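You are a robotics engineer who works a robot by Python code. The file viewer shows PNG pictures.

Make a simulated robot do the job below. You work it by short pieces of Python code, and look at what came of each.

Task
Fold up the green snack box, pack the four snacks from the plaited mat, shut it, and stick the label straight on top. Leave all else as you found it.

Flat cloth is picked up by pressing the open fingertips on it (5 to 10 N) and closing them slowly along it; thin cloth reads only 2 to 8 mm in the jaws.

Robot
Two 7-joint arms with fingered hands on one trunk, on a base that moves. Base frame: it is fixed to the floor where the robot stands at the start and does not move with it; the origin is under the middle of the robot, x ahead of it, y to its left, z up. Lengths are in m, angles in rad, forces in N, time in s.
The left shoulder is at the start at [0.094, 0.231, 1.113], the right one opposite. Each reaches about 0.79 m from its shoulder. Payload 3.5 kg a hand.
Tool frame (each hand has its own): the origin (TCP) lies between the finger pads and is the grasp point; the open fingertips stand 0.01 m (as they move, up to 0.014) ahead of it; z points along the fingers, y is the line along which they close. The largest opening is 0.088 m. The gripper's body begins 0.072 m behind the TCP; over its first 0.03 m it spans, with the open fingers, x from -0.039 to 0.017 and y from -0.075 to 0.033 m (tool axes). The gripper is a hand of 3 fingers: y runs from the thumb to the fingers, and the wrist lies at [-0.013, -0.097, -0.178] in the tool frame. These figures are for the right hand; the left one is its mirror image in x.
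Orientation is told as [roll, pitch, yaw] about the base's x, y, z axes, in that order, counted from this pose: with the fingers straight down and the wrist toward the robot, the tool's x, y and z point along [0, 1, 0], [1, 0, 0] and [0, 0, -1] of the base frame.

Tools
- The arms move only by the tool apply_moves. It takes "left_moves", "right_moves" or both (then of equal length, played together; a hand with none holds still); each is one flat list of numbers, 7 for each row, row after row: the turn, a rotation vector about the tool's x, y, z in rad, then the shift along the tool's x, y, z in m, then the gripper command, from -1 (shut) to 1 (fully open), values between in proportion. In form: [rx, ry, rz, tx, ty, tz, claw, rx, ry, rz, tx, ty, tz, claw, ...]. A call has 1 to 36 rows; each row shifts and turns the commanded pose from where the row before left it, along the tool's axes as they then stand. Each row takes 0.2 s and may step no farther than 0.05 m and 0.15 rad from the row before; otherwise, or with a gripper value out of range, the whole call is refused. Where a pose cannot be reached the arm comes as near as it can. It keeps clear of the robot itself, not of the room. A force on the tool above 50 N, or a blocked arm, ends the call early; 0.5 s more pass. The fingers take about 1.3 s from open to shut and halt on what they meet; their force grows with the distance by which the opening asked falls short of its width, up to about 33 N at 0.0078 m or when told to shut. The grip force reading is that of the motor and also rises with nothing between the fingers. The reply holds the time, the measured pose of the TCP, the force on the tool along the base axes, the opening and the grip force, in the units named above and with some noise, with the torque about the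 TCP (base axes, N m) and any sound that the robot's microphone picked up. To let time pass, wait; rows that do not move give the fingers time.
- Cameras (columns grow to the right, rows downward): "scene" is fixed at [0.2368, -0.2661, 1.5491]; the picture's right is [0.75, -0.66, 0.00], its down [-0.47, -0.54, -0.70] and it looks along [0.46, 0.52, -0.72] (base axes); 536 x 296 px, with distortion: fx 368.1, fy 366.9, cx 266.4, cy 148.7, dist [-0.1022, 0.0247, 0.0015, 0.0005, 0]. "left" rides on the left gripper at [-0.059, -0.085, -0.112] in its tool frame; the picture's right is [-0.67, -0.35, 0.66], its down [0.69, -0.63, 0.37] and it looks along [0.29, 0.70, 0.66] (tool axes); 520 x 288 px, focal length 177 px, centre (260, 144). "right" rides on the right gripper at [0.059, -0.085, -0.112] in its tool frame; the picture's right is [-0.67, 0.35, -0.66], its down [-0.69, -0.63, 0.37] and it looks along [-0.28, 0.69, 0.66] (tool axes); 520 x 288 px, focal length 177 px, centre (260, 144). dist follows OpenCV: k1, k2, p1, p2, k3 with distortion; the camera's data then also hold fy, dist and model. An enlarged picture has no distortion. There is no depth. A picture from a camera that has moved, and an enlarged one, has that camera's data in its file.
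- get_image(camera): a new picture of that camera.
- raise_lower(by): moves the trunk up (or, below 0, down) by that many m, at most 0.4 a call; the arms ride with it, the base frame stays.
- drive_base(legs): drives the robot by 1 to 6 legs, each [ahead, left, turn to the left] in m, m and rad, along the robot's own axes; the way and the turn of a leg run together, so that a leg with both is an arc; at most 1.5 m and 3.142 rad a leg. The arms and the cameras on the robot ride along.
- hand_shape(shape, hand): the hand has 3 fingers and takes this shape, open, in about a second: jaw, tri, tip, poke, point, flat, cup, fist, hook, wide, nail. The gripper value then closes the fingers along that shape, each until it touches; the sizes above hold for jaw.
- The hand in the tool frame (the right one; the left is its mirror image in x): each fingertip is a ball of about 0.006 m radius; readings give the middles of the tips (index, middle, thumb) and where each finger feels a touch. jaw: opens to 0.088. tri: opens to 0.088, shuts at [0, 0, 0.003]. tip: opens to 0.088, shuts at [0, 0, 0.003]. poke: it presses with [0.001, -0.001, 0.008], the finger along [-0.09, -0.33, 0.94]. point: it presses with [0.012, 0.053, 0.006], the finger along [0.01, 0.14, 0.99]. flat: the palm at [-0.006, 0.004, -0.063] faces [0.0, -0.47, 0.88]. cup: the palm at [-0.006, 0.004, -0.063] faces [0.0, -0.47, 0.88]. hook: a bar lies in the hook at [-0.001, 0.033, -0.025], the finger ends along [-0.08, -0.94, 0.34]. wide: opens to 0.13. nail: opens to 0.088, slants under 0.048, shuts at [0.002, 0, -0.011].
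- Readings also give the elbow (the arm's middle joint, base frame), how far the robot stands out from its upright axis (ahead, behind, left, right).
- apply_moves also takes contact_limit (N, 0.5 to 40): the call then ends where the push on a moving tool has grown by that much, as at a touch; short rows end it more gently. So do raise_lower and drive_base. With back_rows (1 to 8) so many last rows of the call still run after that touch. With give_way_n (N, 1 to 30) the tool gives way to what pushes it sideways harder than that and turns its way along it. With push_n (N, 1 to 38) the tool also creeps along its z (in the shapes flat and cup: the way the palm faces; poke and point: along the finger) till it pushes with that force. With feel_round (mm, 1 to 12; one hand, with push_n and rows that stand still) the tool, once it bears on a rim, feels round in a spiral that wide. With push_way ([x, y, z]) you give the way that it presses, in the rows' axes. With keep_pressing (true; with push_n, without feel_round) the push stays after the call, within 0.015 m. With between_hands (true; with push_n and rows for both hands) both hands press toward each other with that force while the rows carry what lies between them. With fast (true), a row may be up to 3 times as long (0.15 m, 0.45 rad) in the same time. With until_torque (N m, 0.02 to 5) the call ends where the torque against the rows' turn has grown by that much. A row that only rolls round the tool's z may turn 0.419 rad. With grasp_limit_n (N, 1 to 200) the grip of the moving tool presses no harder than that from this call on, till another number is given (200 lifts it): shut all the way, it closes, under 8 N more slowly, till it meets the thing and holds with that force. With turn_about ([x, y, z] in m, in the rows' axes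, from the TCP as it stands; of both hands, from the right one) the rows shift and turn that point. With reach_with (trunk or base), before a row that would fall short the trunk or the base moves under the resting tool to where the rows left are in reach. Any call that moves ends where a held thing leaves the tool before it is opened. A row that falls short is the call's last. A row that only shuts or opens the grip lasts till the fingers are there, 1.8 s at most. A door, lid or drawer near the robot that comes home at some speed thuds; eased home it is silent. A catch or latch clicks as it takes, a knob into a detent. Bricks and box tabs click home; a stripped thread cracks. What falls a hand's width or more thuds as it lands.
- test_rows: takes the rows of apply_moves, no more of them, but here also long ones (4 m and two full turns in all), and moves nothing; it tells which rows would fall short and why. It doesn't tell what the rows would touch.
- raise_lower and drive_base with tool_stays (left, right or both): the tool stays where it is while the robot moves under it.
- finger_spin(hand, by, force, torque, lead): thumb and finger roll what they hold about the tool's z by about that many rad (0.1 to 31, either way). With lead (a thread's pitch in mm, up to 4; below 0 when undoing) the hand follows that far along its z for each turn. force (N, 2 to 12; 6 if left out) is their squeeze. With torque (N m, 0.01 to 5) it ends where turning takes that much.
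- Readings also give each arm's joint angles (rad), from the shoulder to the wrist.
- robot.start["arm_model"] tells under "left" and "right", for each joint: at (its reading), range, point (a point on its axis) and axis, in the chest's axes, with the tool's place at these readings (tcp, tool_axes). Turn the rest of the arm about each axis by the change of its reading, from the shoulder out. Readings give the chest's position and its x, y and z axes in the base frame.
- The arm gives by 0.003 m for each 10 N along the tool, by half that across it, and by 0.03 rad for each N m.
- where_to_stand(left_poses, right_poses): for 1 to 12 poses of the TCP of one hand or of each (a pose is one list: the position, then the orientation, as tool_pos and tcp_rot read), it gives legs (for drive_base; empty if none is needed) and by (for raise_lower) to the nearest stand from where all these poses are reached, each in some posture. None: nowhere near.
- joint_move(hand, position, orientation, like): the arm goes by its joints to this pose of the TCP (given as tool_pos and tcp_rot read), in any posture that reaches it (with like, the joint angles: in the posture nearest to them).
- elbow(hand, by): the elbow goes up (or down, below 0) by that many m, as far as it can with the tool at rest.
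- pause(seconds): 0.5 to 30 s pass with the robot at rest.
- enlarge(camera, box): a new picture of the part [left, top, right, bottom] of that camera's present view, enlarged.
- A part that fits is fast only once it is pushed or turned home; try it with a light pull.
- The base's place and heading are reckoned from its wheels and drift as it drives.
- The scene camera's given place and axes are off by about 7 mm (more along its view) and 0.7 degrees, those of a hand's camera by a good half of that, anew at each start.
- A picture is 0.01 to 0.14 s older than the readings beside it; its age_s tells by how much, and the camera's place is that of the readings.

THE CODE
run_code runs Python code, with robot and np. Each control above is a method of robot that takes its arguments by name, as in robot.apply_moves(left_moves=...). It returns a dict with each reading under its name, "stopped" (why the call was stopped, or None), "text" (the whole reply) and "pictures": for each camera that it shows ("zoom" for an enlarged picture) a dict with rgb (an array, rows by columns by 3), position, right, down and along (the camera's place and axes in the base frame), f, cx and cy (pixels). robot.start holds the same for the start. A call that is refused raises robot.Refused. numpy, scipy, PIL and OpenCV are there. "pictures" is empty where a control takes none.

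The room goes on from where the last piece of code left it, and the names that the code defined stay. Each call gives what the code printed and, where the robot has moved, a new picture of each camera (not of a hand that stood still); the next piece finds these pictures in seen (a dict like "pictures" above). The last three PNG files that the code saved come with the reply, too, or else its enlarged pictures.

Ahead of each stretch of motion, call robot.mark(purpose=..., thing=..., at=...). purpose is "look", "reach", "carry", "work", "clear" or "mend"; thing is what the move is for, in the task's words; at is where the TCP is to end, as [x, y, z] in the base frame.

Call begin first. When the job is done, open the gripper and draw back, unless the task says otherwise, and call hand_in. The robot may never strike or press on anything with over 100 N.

Request:
begin()

```text
The code runs in /workdir/runs/start0.
time: 0.0
left_tool_pos: [0.3115, 0.4775, 1.0144]
left_tcp_rot: [-0.002, 0.004, 0.0]
left_contact_force: [0.6, 0.0, -1.4]
left_moment: [0.0, -0.02, 0.02]
left_opening: 0.0875
left_gripper_force: 0.0
left_shape: jaw
left_fingertips: [[-0.0049, 0.0493, 0.0026], [0.0087, 0.0506, 0.0031], [0.0002, -0.0508, 0.0016]]
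left_joint angles: [2.14, 0.445, 1.7, 2.299, 0.845, 2.32, 0.042]
left_elbow: [0.3696, 0.2523, 1.2289]
right_tool_pos: [0.3415, 0.0306, 0.9675]
right_tcp_rot: [-0.002, 0.002, 0.0]
right_contact_force: [0.7, 0.1, 0.3]
right_moment: [0.02, -0.02, 0.01]
right_opening: 0.0876
right_gripper_force: 0.0
right_shape: jaw
right_fingertips: [[0.0056, 0.0488, 0.0015], [-0.0085, 0.0502, 0.0032], [0.0, -0.0499, 0.0005]]
right_joint angles: [2.217, 0.553, -1.48, 2.309, -2.417, 1.908, -1.501]
right_elbow: [0.3646, -0.224, 1.251]
trunk travel left (down, up): [-0.175, 0.28]
robot x, y, heading: [0.0008, 0.0003, 0.006]
stands out: [0.453, 0.23, 0.539, 0.302]
chest position: [0.0359, 0.0008, 1.0958]
chest axes: [[0.9781, -0.0002, -0.2082], [0.0, 1.0, -0.0011], [0.2082, 0.0011, 0.9781]]
at 0 s; pictures: scene, right, left
```

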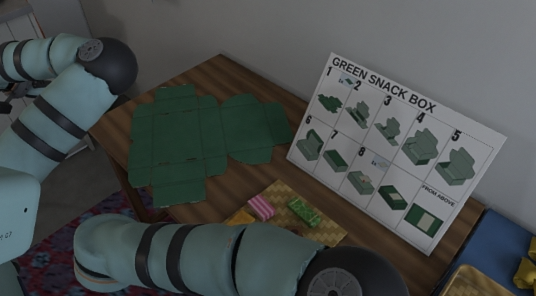

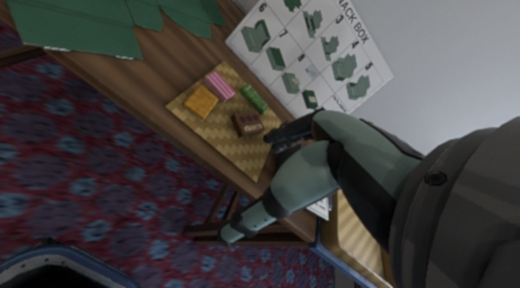

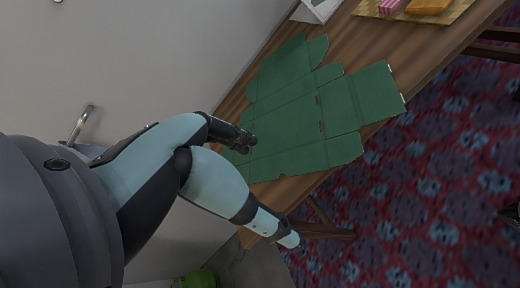

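```python
from PIL import Image
import cv2, json
print(robot.start.keys())
print(robot.start['arm_model'])
def save(p,name,s=1):
    im=Image.fromarray(p['rgb'])
    if s!=1: im=im.resize((int(im.width*s),int(im.height*s)),Image.LANCZOS)
    im.save(name)
r=robot.enlarge(camera='scene',box=[280,45,510,260])
print(r['text'])
z=r['pictures']['zoom']; print(z['rgb'].shape, {k:v for k,v in z.items() if k!='rgb'})
save(z,'a.png')
r=robot.enlarge(camera='scene',box=[110,70,310,220])
zb=r['pictures']['zoom']; print(zb['rgb'].shape); save(zb,'b.png')
```

```text
dict_keys(['stopped', 'text', 'time', 'left_tool_pos', 'left_tcp_rot', 'left_contact_force', 'left_moment', 'left_opening', 'left_gripper_force', 'left_shape', 'left_fingertips', 'left_joint angles', 'left_elbow', 'right_tool_pos', 'right_tcp_rot', 'right_contact_force', 'right_moment', 'right_opening', 'right_gripper_force', 'right_shape', 'right_fingertips', 'right_joint angles', 'right_elbow', 'trunk travel left (down, up)', 'robot x, y, heading', 'stands out', 'chest position', 'chest axes', 'pictures', 'arm_model'])
{'left': {'at': [2.14012, 0.44488, 1.70047, 2.2986, 0.84544, 2.32024, 0.04189], 'range': [[-1.15192, 2.96706], [-0.40143, 2.56563], [-2.56563, 2.56563], [0.03491, 2.51327], [-2.86234, 2.86234], [-2.86234, 2.86234], [-3.00197, 3.00197]], 'point': [[0.0361, 0.1718, 0.0008], [0.0527, 0.2301, 0.0302], [0.1278, 0.2283, 0.0804], [0.3017, 0.2527, 0.2006], [0.2645, 0.3403, 0.1887], [0.1495, 0.487, 0.1334], [0.1911, 0.487, 0.0974]], 'axis': [[0.0012, -0.955, -0.2965], [-0.5417, -0.2499, 0.8026], [-0.8316, 0.0201, -0.555], [-0.553, -0.1227, 0.8241], [0.5916, -0.7543, 0.2847], [-0.4019, -0.8656, 0.2986], [-0.7566, -0.001, 0.6539]], 'slides': [False, False, False, False, False, False, False], 'tcp': [0.2816, 0.4745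, -0.0201], 'tool_axes': [[-0.0003, 1.0, 0.0012], [0.9776, 0.0, 0.2107], [0.2107, 0.0012, -0.9776]]}, 'right': {'at': [2.21604, 0.55327, -1.47952, 2.30942, -2.41746, 1.90782, -1.50133], 'range': [[-1.15192, 2.96706], [-0.40143, 2.56563], [-2.56563, 2.56563], [0.03491, 2.51327], [-2.86234, 2.86234], [-2.86234, 2.86234], [-3.00197, 3.00197]], 'point': [[0.0361, -0.1742, 0.0004], [0.052, -0.2322, 0.0309], [0.1216, -0.2383, 0.0881], [0.2884, -0.2241, 0.2194], [0.27, -0.1355, 0.1878], [0.1898, 0.0153, 0.0949], [0.2314, 0.0154, 0.0589]], 'axis': [[-0.0008, -0.9557, 0.2945], [0.604, -0.2351, -0.7615], [0.7713, -0.0679, 0.6328], [-0.6198, 0.1458, 0.7711], [-0.4124, 0.7755, -0.4781], [-0.1873, -0.0591, -0.9805], [0.756, 0.0013, -0.6546]], 'slides': [False, False, False, False, False, False, False], 'tcp': [0.3218, 0.0283, -0.0586], 'tool_axes': [[-0.0007, 1.0, 0.0012], [0.9777, 0.0005, 0.2098], [0.2098, 0.0013, -0.9777]]}}
1.29 times; it has an f, cx and cy of its own
(294, 536, 3) {'position': array([ 0.2368, -0.2661,  1.5491]), 'right': array([ 0.7523, -0.6588,  0.    ]), 'down': array([-0.4737, -0.5409, -0.6951]), 'along': array([ 0.4579,  0.5229, -0.719 ]), 'f': 475.8, 'cx': 156.4, 'cy': 142.0, 'age_s': 0.115}
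(294, 536, 3)
at 0 s; pictures: a.png, b.png
```

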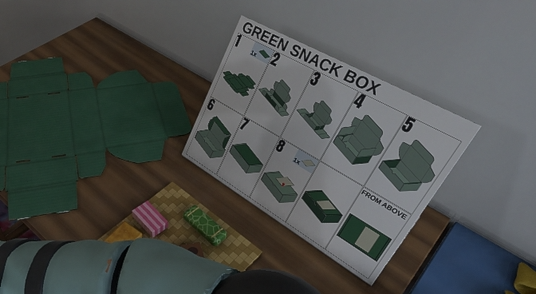

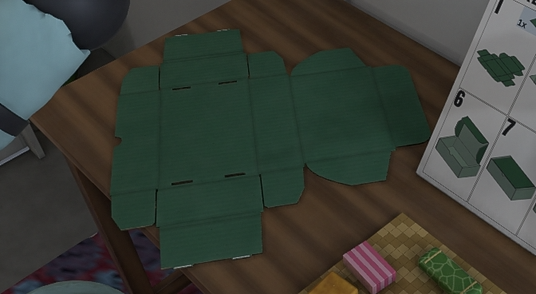

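```python
def zoom(cam,box,name=None,s=2,gain=1.6):
    z=robot.enlarge(camera=cam,box=box)['pictures']['zoom']
    if name:
        a=np.clip(z['rgb'].astype(float)*gain,0,255).astype(np.uint8)
        Image.fromarray(a).resize((int(a.shape[1]*s),int(a.shape[0]*s)),Image.LANCZOS).save(name)
    return z
zoom('scene',[310,70,410,150],'a.png')
zoom('scene',[390,110,490,200],'b.png')
zoom('scene',[285,120,385,205],'c.png')
```

```text
at 0 s; pictures: a.png, b.png, c.png
```

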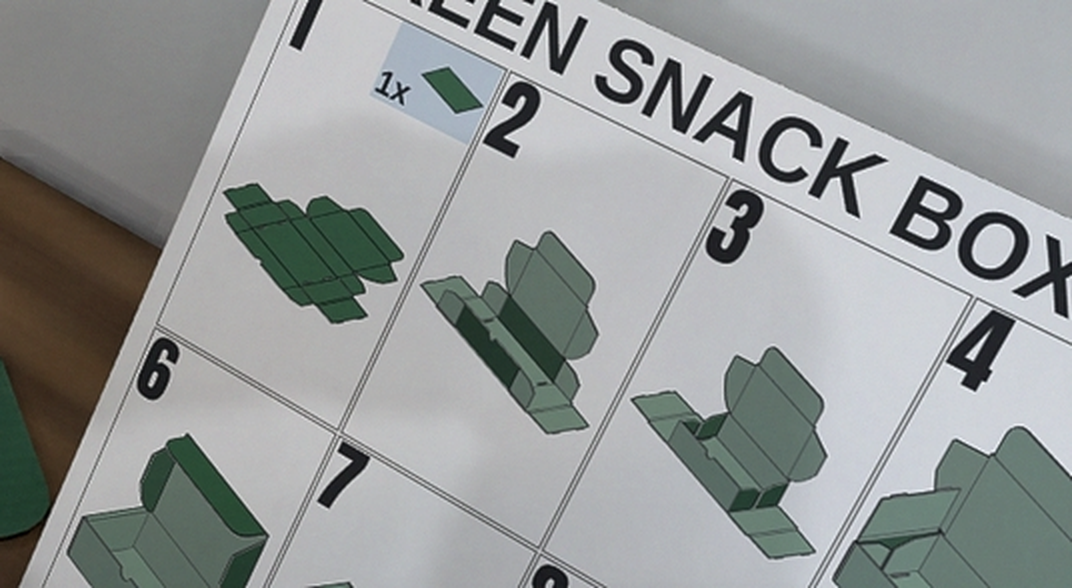

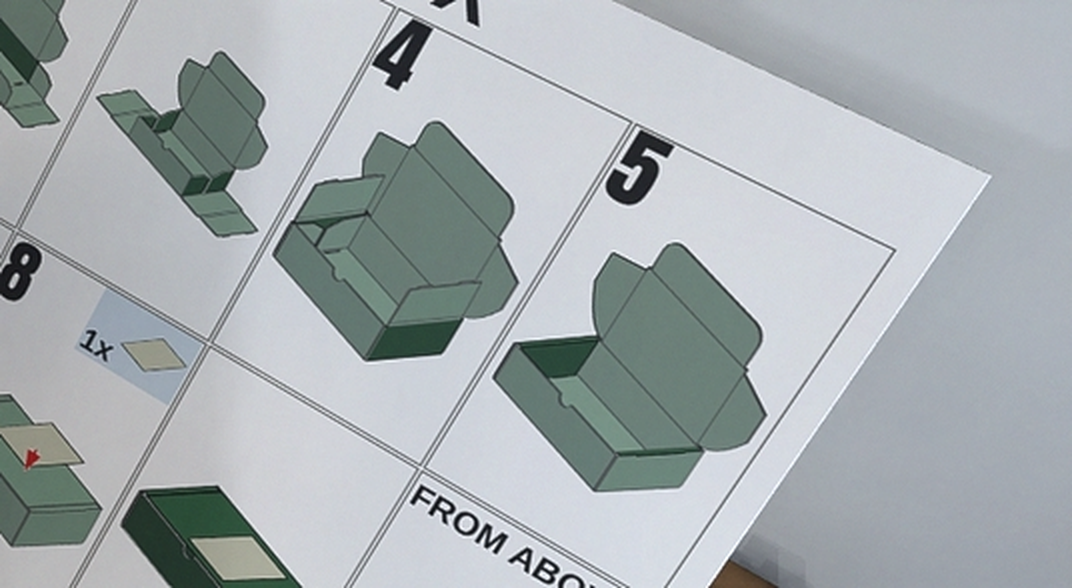

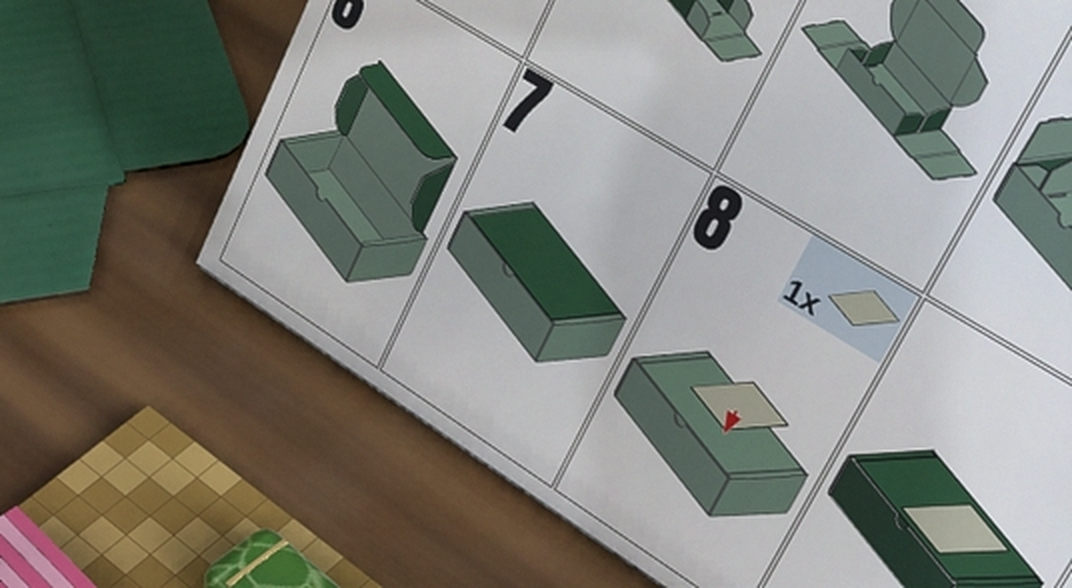

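```python
zoom('scene',[365,170,465,250],'a.png')
zoom('scene',[120,80,230,150],'b.png',gain=2.2)
zoom('scene',[120,145,230,215],'c.png',gain=2.2)
```

```text
at 0 s; pictures: a.png, b.png, c.png
```

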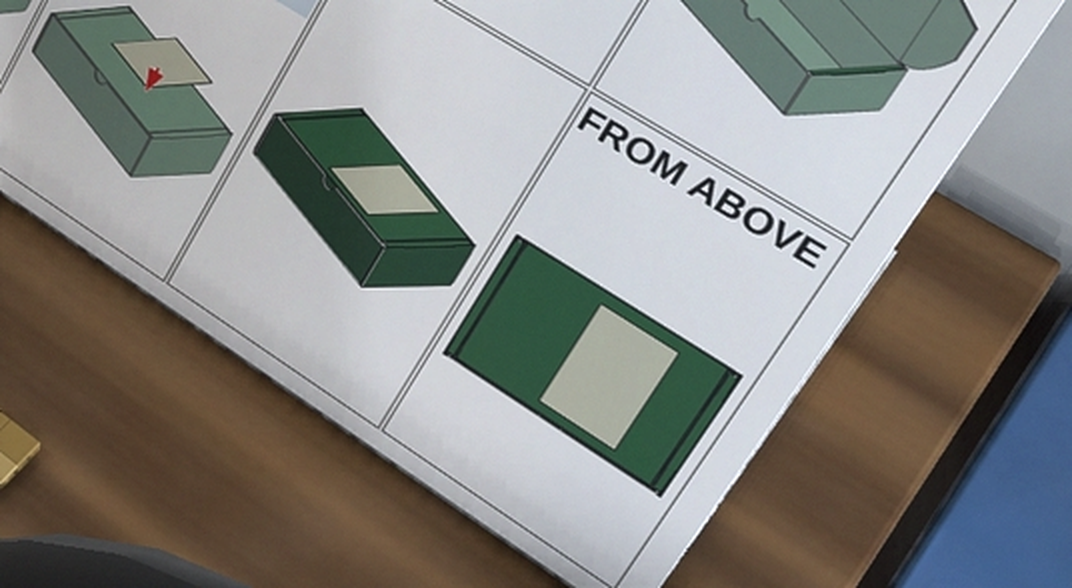

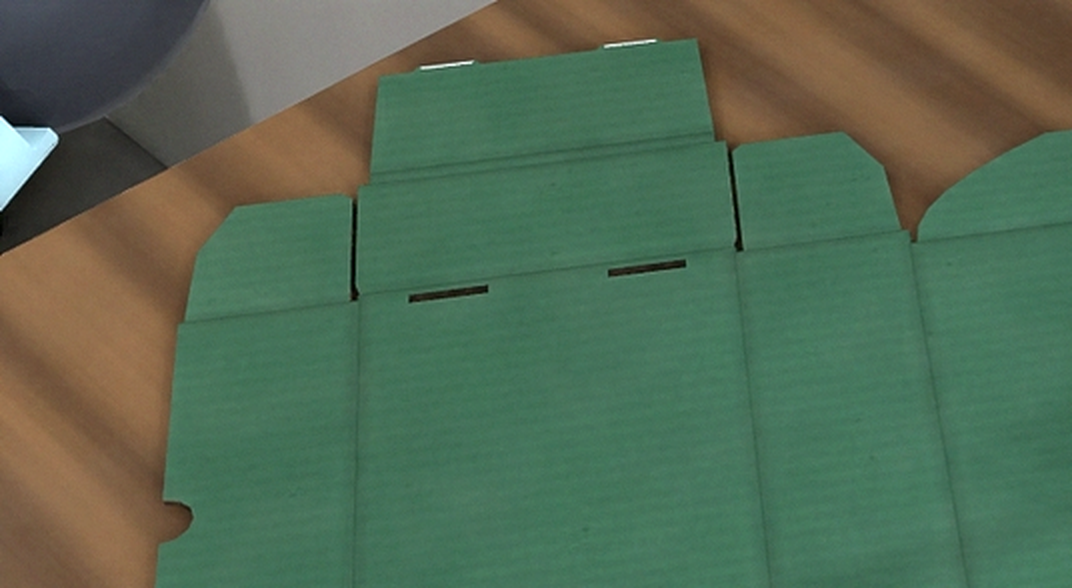

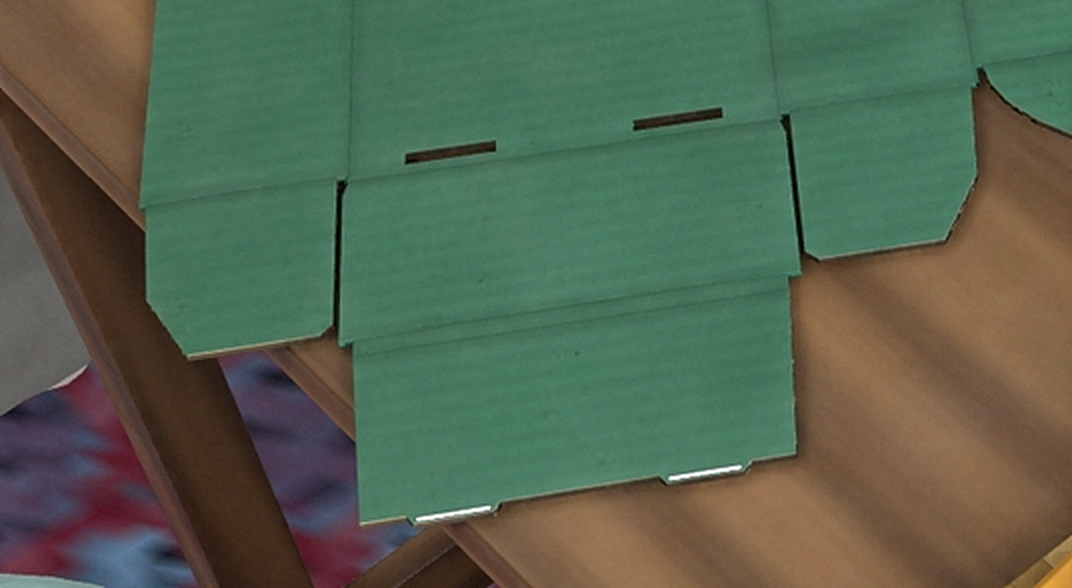

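```python
S0=robot.start['pictures']
for k,p in S0.items(): print(k,{a:b for a,b in p.items() if a!='rgb'})
zl=zoom('left',[225,10,425,200],'a.png',gain=1.8)
zr=zoom('right',[150,40,350,240],'b.png',gain=1.8)
zr2=zoom('right',[0,0,240,100],'c.png',gain=1.8)
```

```text
scene {'position': array([ 0.2368, -0.2661,  1.5491]), 'right': array([ 0.7523, -0.6588,  0.    ]), 'down': array([-0.4737, -0.5409, -0.6951]), 'along': array([ 0.4579,  0.5229, -0.719 ]), 'f': 368.1, 'cx': 266.4, 'cy': 148.7, 'fy': 366.9, 'dist': array([-0.1022,  0.0247,  0.0015,  0.0005,  0.    ]), 'model': 'radial', 'age_s': 0.115}
right {'position': array([0.2566, 0.0893, 1.0803]), 'right': array([ 0.3501, -0.6692,  0.6554]), 'down': array([-0.6294, -0.6863, -0.3646]), 'along': array([ 0.6937, -0.2848, -0.6616]), 'f': 176.9, 'cx': 260.0, 'cy': 144.0, 'age_s': 0.107}
left {'position': array([0.2248, 0.4169, 1.125 ]), 'right': array([-0.3483, -0.6706, -0.6549]), 'down': array([-0.63  ,  0.6848, -0.3662]), 'along': array([ 0.6941,  0.285 , -0.661 ]), 'f': 176.9, 'cx': 260.0, 'cy': 144.0, 'age_s': 0.111}
at 0 s; pictures: a.png, b.png, c.png
```

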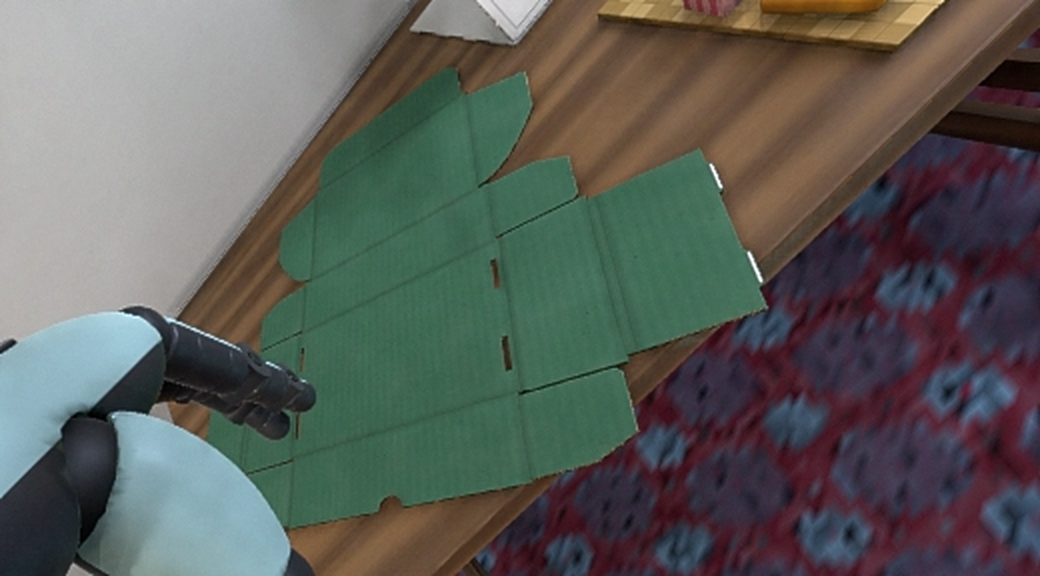

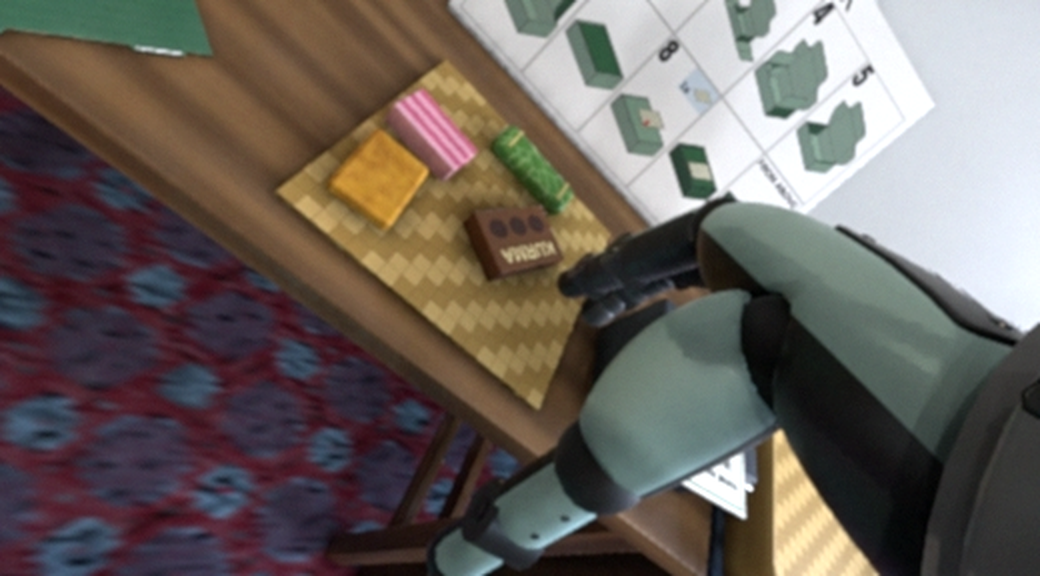

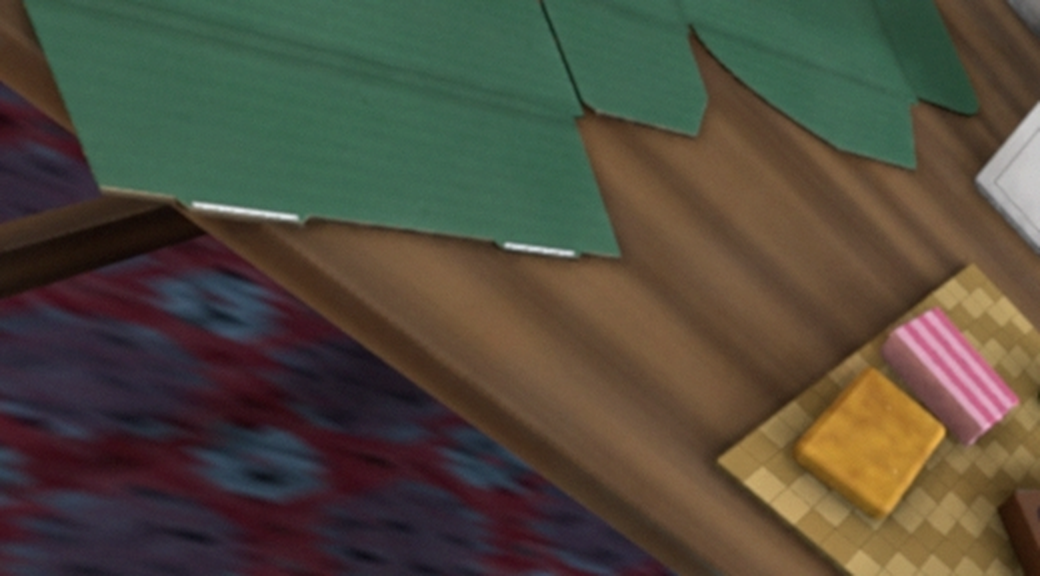

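```python
def ray(p,u,v):
    if 'dist' in p and p.get('dist') is not None:
        K=np.array([[p['f'],0,p['cx']],[0,p.get('fy',p['f']),p['cy']],[0,0,1]])
        x,y=cv2.undistortPoints(np.array([[[u,v]]],float),K,np.array(p['dist']))[0,0]
    else:
        x=(u-p['cx'])/p['f']; y=(v-p['cy'])/p['f']
    d=x*np.array(p['right'])+y*np.array(p['down'])+np.array(p['along'])
    return np.array(p['position']),d/np.linalg.norm(d)
def proj(p,X):
    X=np.atleast_2d(X)-np.array(p['position'])
    x=X@p['right'];y=X@p['down'];z=X@p['along']
    x=x/z;y=y/z
    if 'dist' in p:
        k1,k2,p1,p2,k3=p['dist'];r2=x*x+y*y;f=1+k1*r2+k2*r2*r2+k3*r2**3
        x,y=x*f+2*p1*x*y+p2*(r2+2*x*x),y*f+p1*(r2+2*y*y)+2*p2*x*y
    return np.stack([x*p['f']+p['cx'],y*p.get('fy',p['f'])+p['cy']],-1)
def tri(*rs):
    A=np.zeros((3,3));b=np.zeros(3)
    for o,d in rs:
        M=np.eye(3)-np.outer(d,d);A+=M;b+=M@o
    X=np.linalg.solve(A,b)
    return X,[np.linalg.norm(np.cross(X-o,d)) for o,d in rs]
def onz(r,z):
    o,d=r; return o+d*(z-o[2])/d[2]
def zr_(z,u,v,s=2): return ray(z,(u+.5)/s-.5,(v+.5)/s-.5)
zs1=zoom('scene',[120,145,230,215]); zs2=zoom('scene',[120,80,230,150])
np.set_printoptions(precision=4,suppress=True)
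print(tri(zr_(zs1,360,524),zr_(zl,767,308),zr_(zr2,101,190)))
print(tri(zr_(zs1,797,455),zr_(zl,700,149),zr_(zr2,620,256)))
print(tri(zr_(zs1,450,153),zr_(zl,507,353)))
print(tri(zr_(zs1,678,119),zr_(zl,495,273)))
print(tri(zr_(zs1,948,240),zr_(zl,569,156),zr_(zr2,697,135)))
print(tri(zr_(zs1,187,358),zr_(zl,638,431)))
print(tri(zr_(zs2,192,516),zr_(zl,391,496)))
```

```text
(array([0.3734, 0.3031, 0.8024]), [np.float64(0.006167151726890257), np.float64(0.0013209352843222223), np.float64(0.006838281773267697)])
(array([0.4827, 0.2394, 0.8035]), [np.float64(0.0034806681717122704), np.float64(0.002254259423864104), np.float64(0.00510681863080324)])
(array([0.4616, 0.4122, 0.8106]), [np.float64(0.0002916596064684737), np.float64(0.0002916596064684371)])
(array([0.5261, 0.3766, 0.8089]), [np.float64(0.0009447034658020146), np.float64(0.000944703465802038)])
(array([0.5655, 0.2761, 0.804 ]), [np.float64(0.0033027343978656028), np.float64(0.0026710860602898704), np.float64(0.004450322698203908)])
(array([0.3598, 0.3935, 0.8095]), [np.float64(0.0020413818399053017), np.float64(0.002041381839905409)])
(array([0.4346, 0.5379, 0.8173]), [np.float64(0.0010341758517916496), np.float64(0.0010341758517915238)])
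at 0 s; pictures: 013_zoom.png, 014_zoom.png
```

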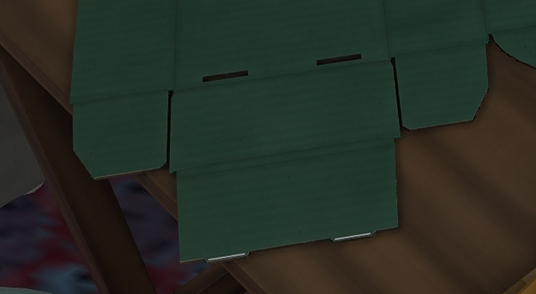

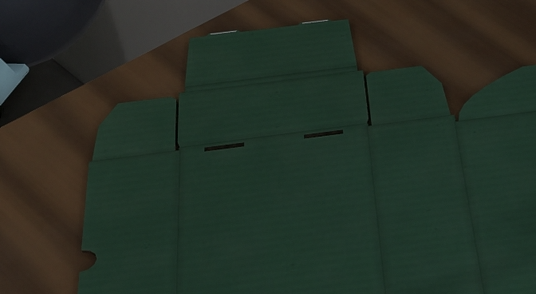

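```python
def ortho(ps,z,xr,yr,res=0.0005,gain=2.0,name=None,grid=0.05):
    # image: up = +x, left = +y
    if isinstance(ps,dict): ps=[ps]
    xs=np.arange(xr[1],xr[0],-res); ys=np.arange(yr[1],yr[0],-res)
    Y,X=np.meshgrid(ys,xs)
    P=np.stack([X.ravel(),Y.ravel(),np.full(X.size,z)],-1)
    out=np.zeros(X.shape+(3,),np.uint8)
    for p in ps:
        uv=proj(p,P).astype(np.float32)
        H,W=p['rgb'].shape[:2]
        ok=((uv[:,0]>1)&(uv[:,0]<W-2)&(uv[:,1]>1)&(uv[:,1]<H-2)&((P-p['position'])@p['along']>0)).reshape(X.shape)
        im=cv2.remap(p['rgb'],uv[:,0].reshape(X.shape),uv[:,1].reshape(X.shape),cv2.INTER_CUBIC)
        out[ok]=im[ok]
    out=np.clip(out*float(gain),0,255).astype(np.uint8)
    if grid:
        for gx in np.arange(np.ceil(xr[0]/grid)*grid,xr[1],grid):
            r=int(round((xr[1]-gx)/res)); cv2.putText(out,'%.2f'%gx,(2,r+4),0,0.4,(255,255,0),1)
            for gy in np.arange(np.ceil(yr[0]/grid)*grid,yr[1],grid):
                c=int(round((yr[1]-gy)/res)); cv2.drawMarker(out,(c,r),(255,255,0),0,5,1)
        for gy in np.arange(np.ceil(yr[0]/grid)*grid,yr[1],grid):
            c=int(round((yr[1]-gy)/res)); cv2.putText(out,'%.2f'%gy,(c-14,12),0,0.4,(255,255,0),1)
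    if name: Image.fromarray(out).save(name)
    return out
tiles=[zoom('scene',[x,y,x+110,y+60]) for x in (110,200) for y in (70,120,165)]
ortho([S0['scene']]+tiles,0.803,(0.3,0.95),(0.1,0.85),res=0.0006,name='a.png')
ortho([S0['scene']],0.803,(0.25,1.0),(-0.5,0.95),res=0.0012,name='b.png')
ortho([S0['right']],0.803,(0.25,1.0),(-0.5,0.5),res=0.001,name='c.png',gain=1.5)
```

```text
at 0 s; pictures: a.png, b.png, c.png
```

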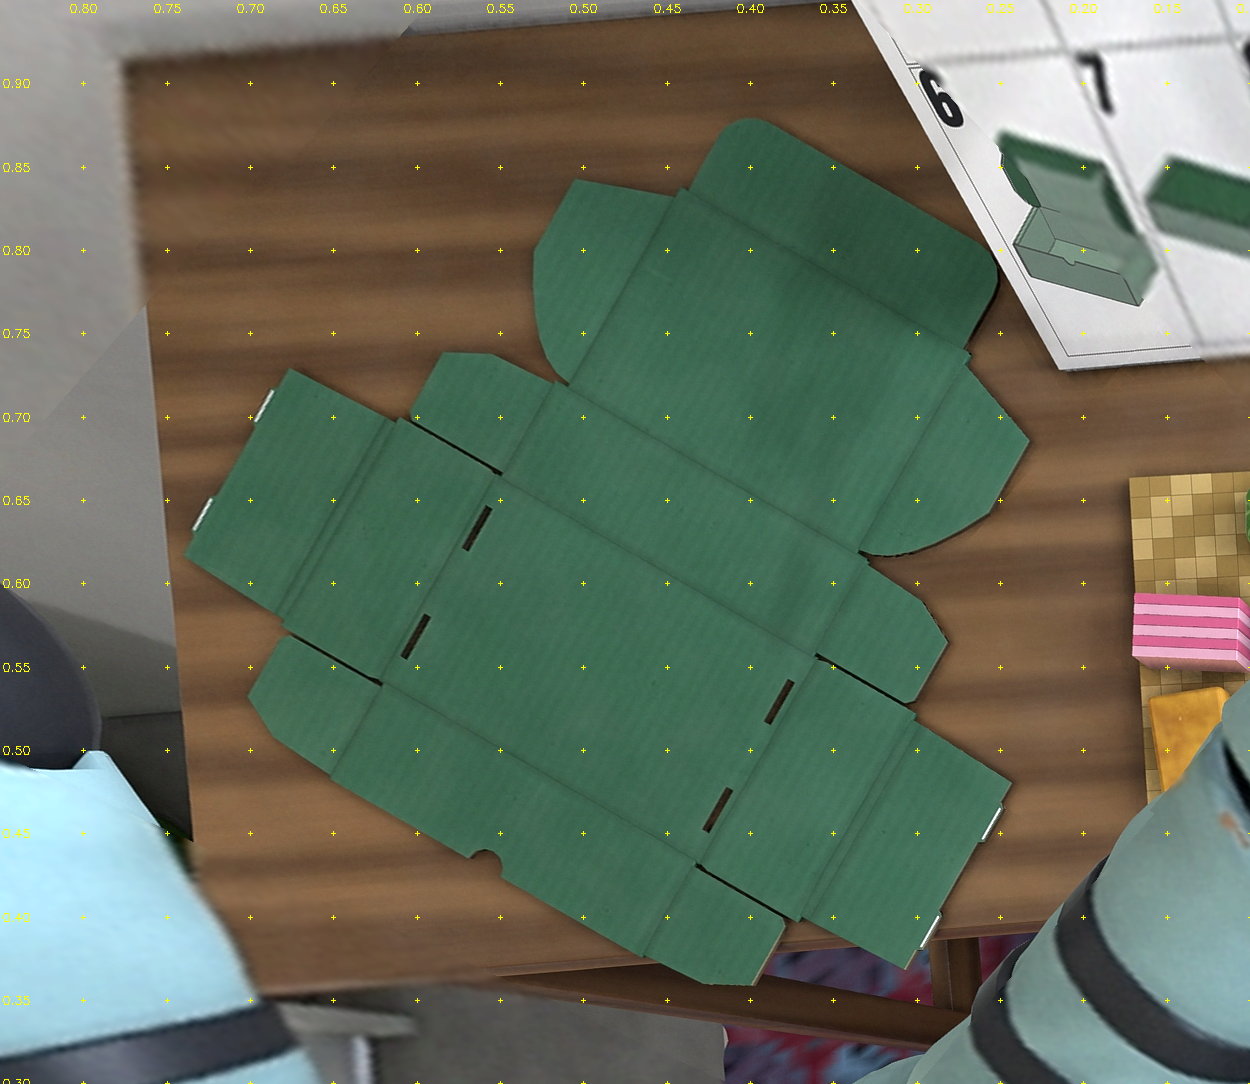

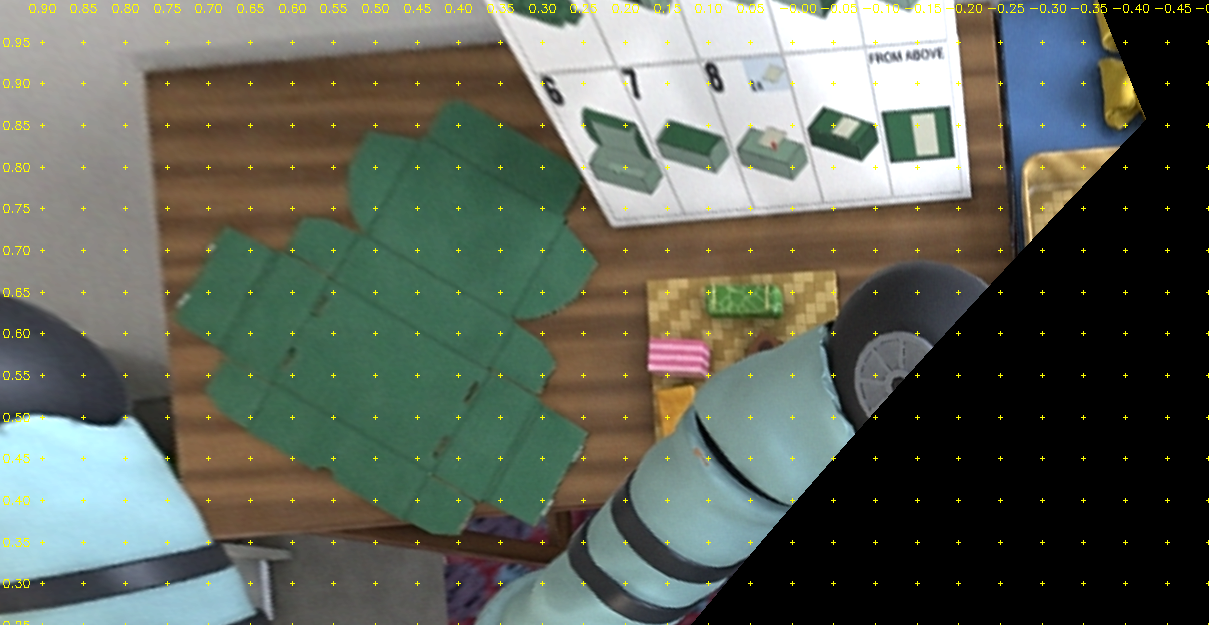

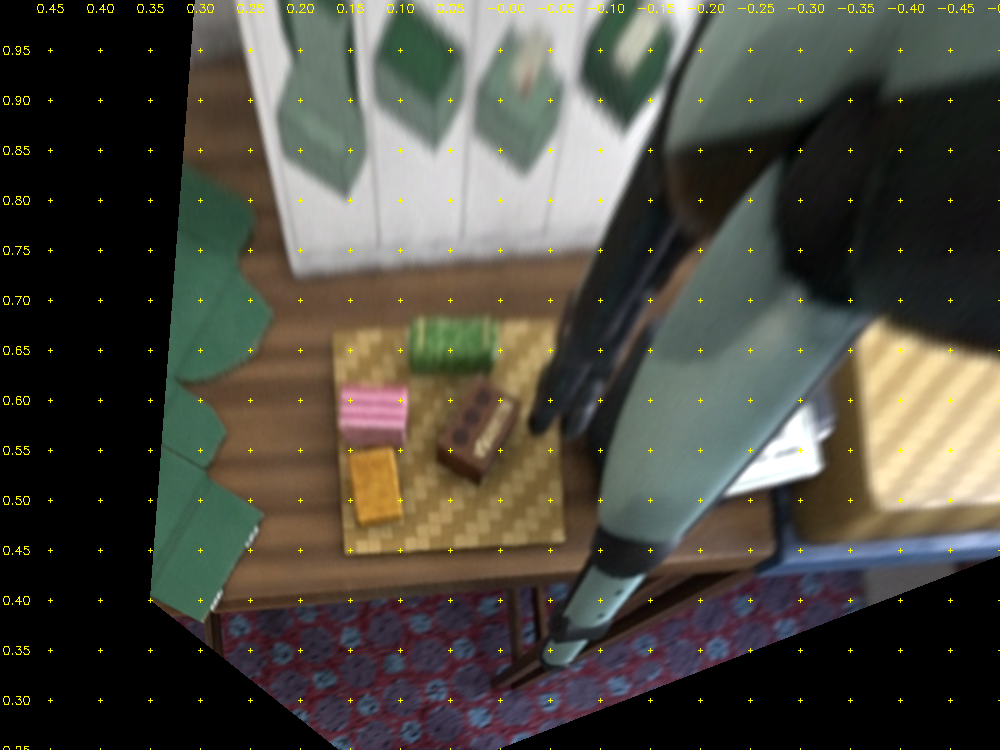

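```python
tl=[zoom('left',[x,y,x+87,y+48]) for x in (215,275,335) for y in (20,60,100,140)]
ortho([S0['left']]+tl,0.803,(0.3,0.95),(0.1,0.85),res=0.0006,name='a.png',gain=1.7)
zoom('scene',[215,85,305,170],'b.png',gain=2.4)
zoom('right',[270,150,380,260],'c.png',gain=1.5)
```

```text
at 0 s; pictures: a.png, b.png, c.png
```

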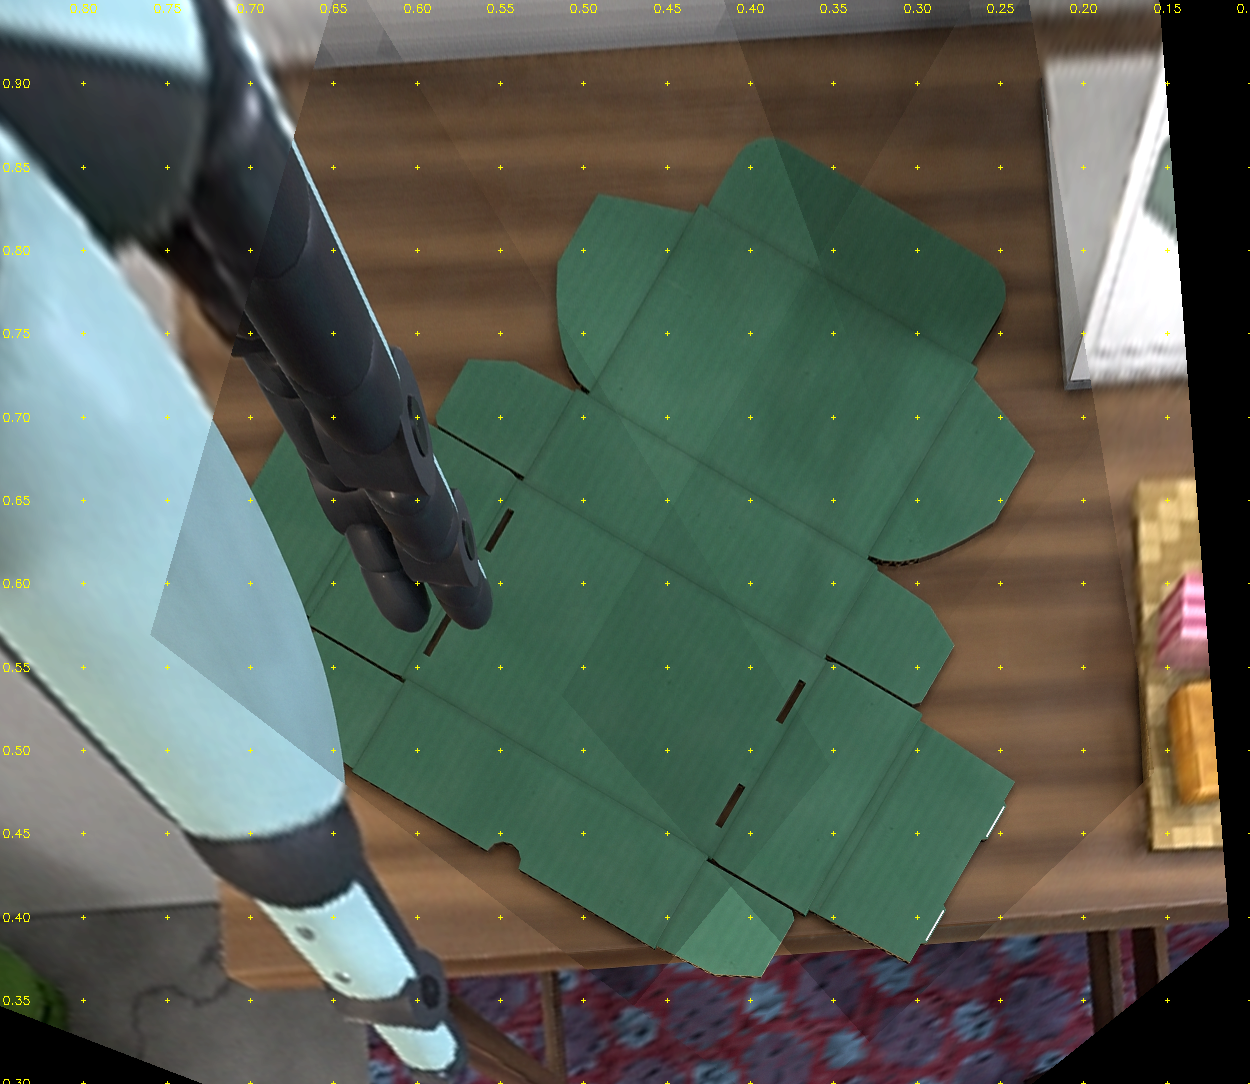

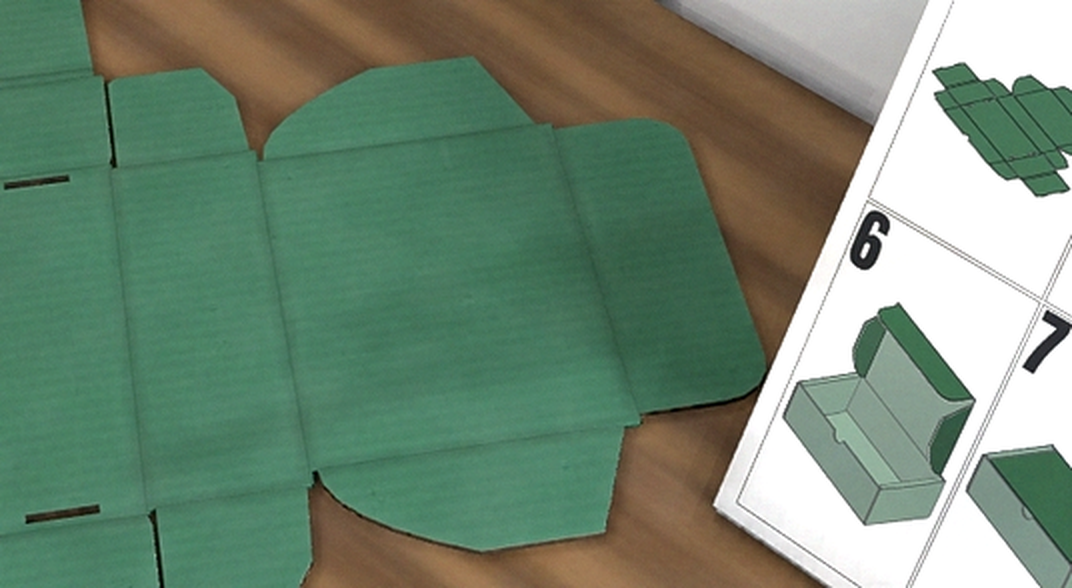

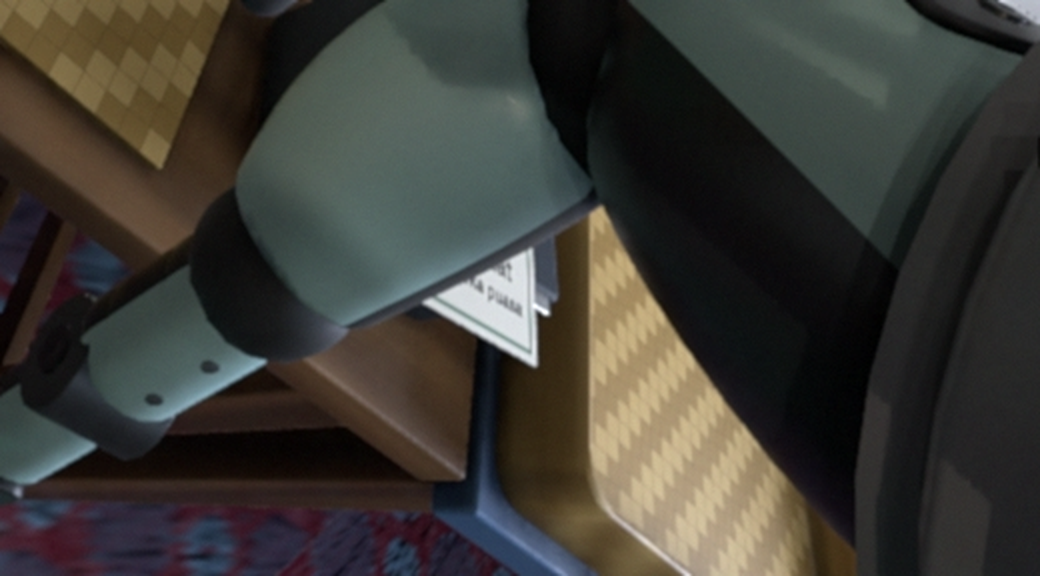

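```python
from scipy.optimize import least_squares
from scipy.spatial.transform import Rotation as Rot
def o2w(c,r,z=0.803): return np.array([0.95-r*0.0006,0.85-c*0.0006,z])
F={'FL':((382,684),(404,680),1),'FR':((697,866),(709,861),1),'BR':((817,656),(827,657),1),'BL':((501,473),(523,477),1),
's1':((779,702),(791,701.5),1),'s2':((718,810),(730,805),1),'s3':((477,528),(499,531),1),
'bwTL':((554,382),(576,390),0),'dfRroot':((860,552),(869,558),0),'lidTR':((970,355),(977,369),0),'lidTL':((680,188),(698,205),0),
'dfL':((575,180),(598,194),0),'dfR':((1029,440),(1034,451),0),'inRb':((1012,783),(1015,782),0),'inRf':((906,969),(910,963),0),
'notch':((487,850),(505,843),0),'fwTL':((331,776),(352,771),0),'tuckL':((750,118),(772,138),0),'tuckR':((998,280),(1005,295),0),
'earFR':((754,985),(762,977),0),'earBR':((948,642),(954,645),0),'earBL':((444,352),(469,360),0),'outRb':((915,715),(921,712),0),'outRf':((800,921),(806,915),0),
'mat':((1130,478),(1138,483),0)}
def adj(p,d):
    q=dict(p); R=Rot.from_rotvec(d[3:]).as_matrix()
    q['position']=np.array(p['position'])+d[:3]
    for k in('right','down','along'): q[k]=R@np.array(p[k])
    return q
ps,pl=S0['scene'],S0['left']
obs={k:(proj(ps,o2w(*v[0]))[0],proj(pl,o2w(*v[1]))[0]) for k,v in F.items()}
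keys=list(F)
def res(x):
    a,b=adj(ps,x[:6]),adj(pl,x[6:12]); z0=x[12]; P=x[13:].reshape(-1,3)
    r=[x[:3]/0.005,x[3:6]/0.008,x[6:9]/0.003,x[9:12]/0.005]
    for i,k in enumerate(keys):
        r.append((proj(a,P[i])[0]-obs[k][0])/0.25); r.append((proj(b,P[i])[0]-obs[k][1])/0.25)
        r.append([(P[i,2]-z0)/(0.0002 if F[k][2] else 0.004)])
    return np.concatenate(r)
x0=np.concatenate([np.zeros(12),[0.803]]+[o2w(*F[k][1]) for k in keys])
s=least_squares(res,x0,x_scale=0.01); x=s.x
print(s.cost,x[:13])
for i,k in enumerate(keys): print(k,x[13+3*i:16+3*i],round((x[15+3*i]-x[12])*1000,1))
```

```text
5.913943024822003 [ 0.0044 -0.001  -0.0019 -0.0046  0.0032 -0.0085 -0.0016  0.0004  0.0007
 -0.0004 -0.0041  0.0003  0.7975]
FL [0.5488 0.6122 0.7975] 0.0
FR [0.438  0.4251 0.7975] -0.0
BR [0.5636 0.3526 0.7975] -0.0
BL [0.6743 0.5396 0.7975] 0.0
s1 [0.536  0.3749 0.7975] 0.0
s2 [0.472  0.4123 0.7975] 0.0
s3 [0.6414 0.5543 0.7975] -0.0
bwTL [0.7283 0.5071 0.7976] 0.1
dfRroot [0.626  0.3266 0.7965] -1.0
lidTR [0.7439 0.2596 0.7963] -1.2
lidTL [0.8449 0.432  0.7965] -1.0
dfL [0.8491 0.4935 0.7977] 0.2
dfR [0.6925 0.2247 0.7965] -0.9
inRb [0.4869 0.237  0.7969] -0.6
inRf [0.3755 0.3016 0.7968] -0.7
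notch [0.4486 0.5501 0.7978] 0.3
fwTL [0.4943 0.6451 0.7959] -1.6
tuckL [0.884  0.387  0.7986] 1.2
tuckR [0.7888 0.2424 0.7966] -0.9
earFR [0.3667 0.3926 0.797 ] -0.4
earBR [0.5717 0.2744 0.7968] -0.7
earBL [0.7469 0.5729 0.7973] -0.1
outRb [0.5288 0.2949 0.7974] -0.1
outRf [0.4052 0.3654 0.7962] -1.2
mat [0.6681 0.1629 0.7995] 2.0
at 0 s; pictures: none, as the robot has not moved
```

```python
dS=x[:6].copy(); dL0=x[6:12].copy(); ZT=0.7975
A=lambda p:adj(p,dS)
ortho([A(S0['scene'])]+[A(t) for t in tiles],ZT,(0.3,0.98),(0.1,0.85),res=0.0007,name='a.png')
save({'rgb':np.clip(S0['left']['rgb']*1.8,0,255).astype(np.uint8)},'b.png',2.2)
save({'rgb':np.clip(S0['scene']['rgb']*1.8,0,255).astype(np.uint8)},'c.png',2.2)
print(onz(ray(pl,200,280),0.1),onz(ray(pl,200,280),0.4))
for uv in [(185,250),(240,205),(300,275),(352,236)]: print(uv,onz(ray(pl,*uv),0.0))
for uv in [(60,150),(90,133),(10,270),(30,260)]: print(uv,onz(ray(ps,*uv),0.0))
for uv in [(0,272),(50,240),(100,255),(140,285)]: print('base',uv,onz(ray(S0['right'],*uv),0.2),onz(ray(S0['right'],*uv),0.3))
```

```text
[0.6913 1.8951 0.1   ] [0.5548 1.4624 0.4   ]
(185, 250) [1.0913 2.2453 0.    ]
(240, 205) [1.0391 1.3585 0.    ]
(300, 275) [0.3798 1.0839 0.    ]
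(352, 236) [0.3997 0.6928 0.    ]
(60, 150) [0.2808 1.6735 0.    ]
(90, 133) [0.483  1.6929 0.    ]
(10, 270) [-0.1877  1.0555  0.    ]
(30, 260) [-0.0945  1.0454  0.    ]
base (0, 272) [0.1278 0.1835 0.2   ] [0.1425 0.1728 0.3   ]
base (50, 240) [0.2225 0.163  0.2   ] [0.2264 0.1547 0.3   ]
base (100, 255) [0.246  0.0239 0.2   ] [0.2472 0.0313 0.3   ]
base (140, 285) [ 0.2279 -0.1488  0.2   ] [ 0.2312 -0.1218  0.3   ]
at 0 s; pictures: a.png, b.png, c.png
```

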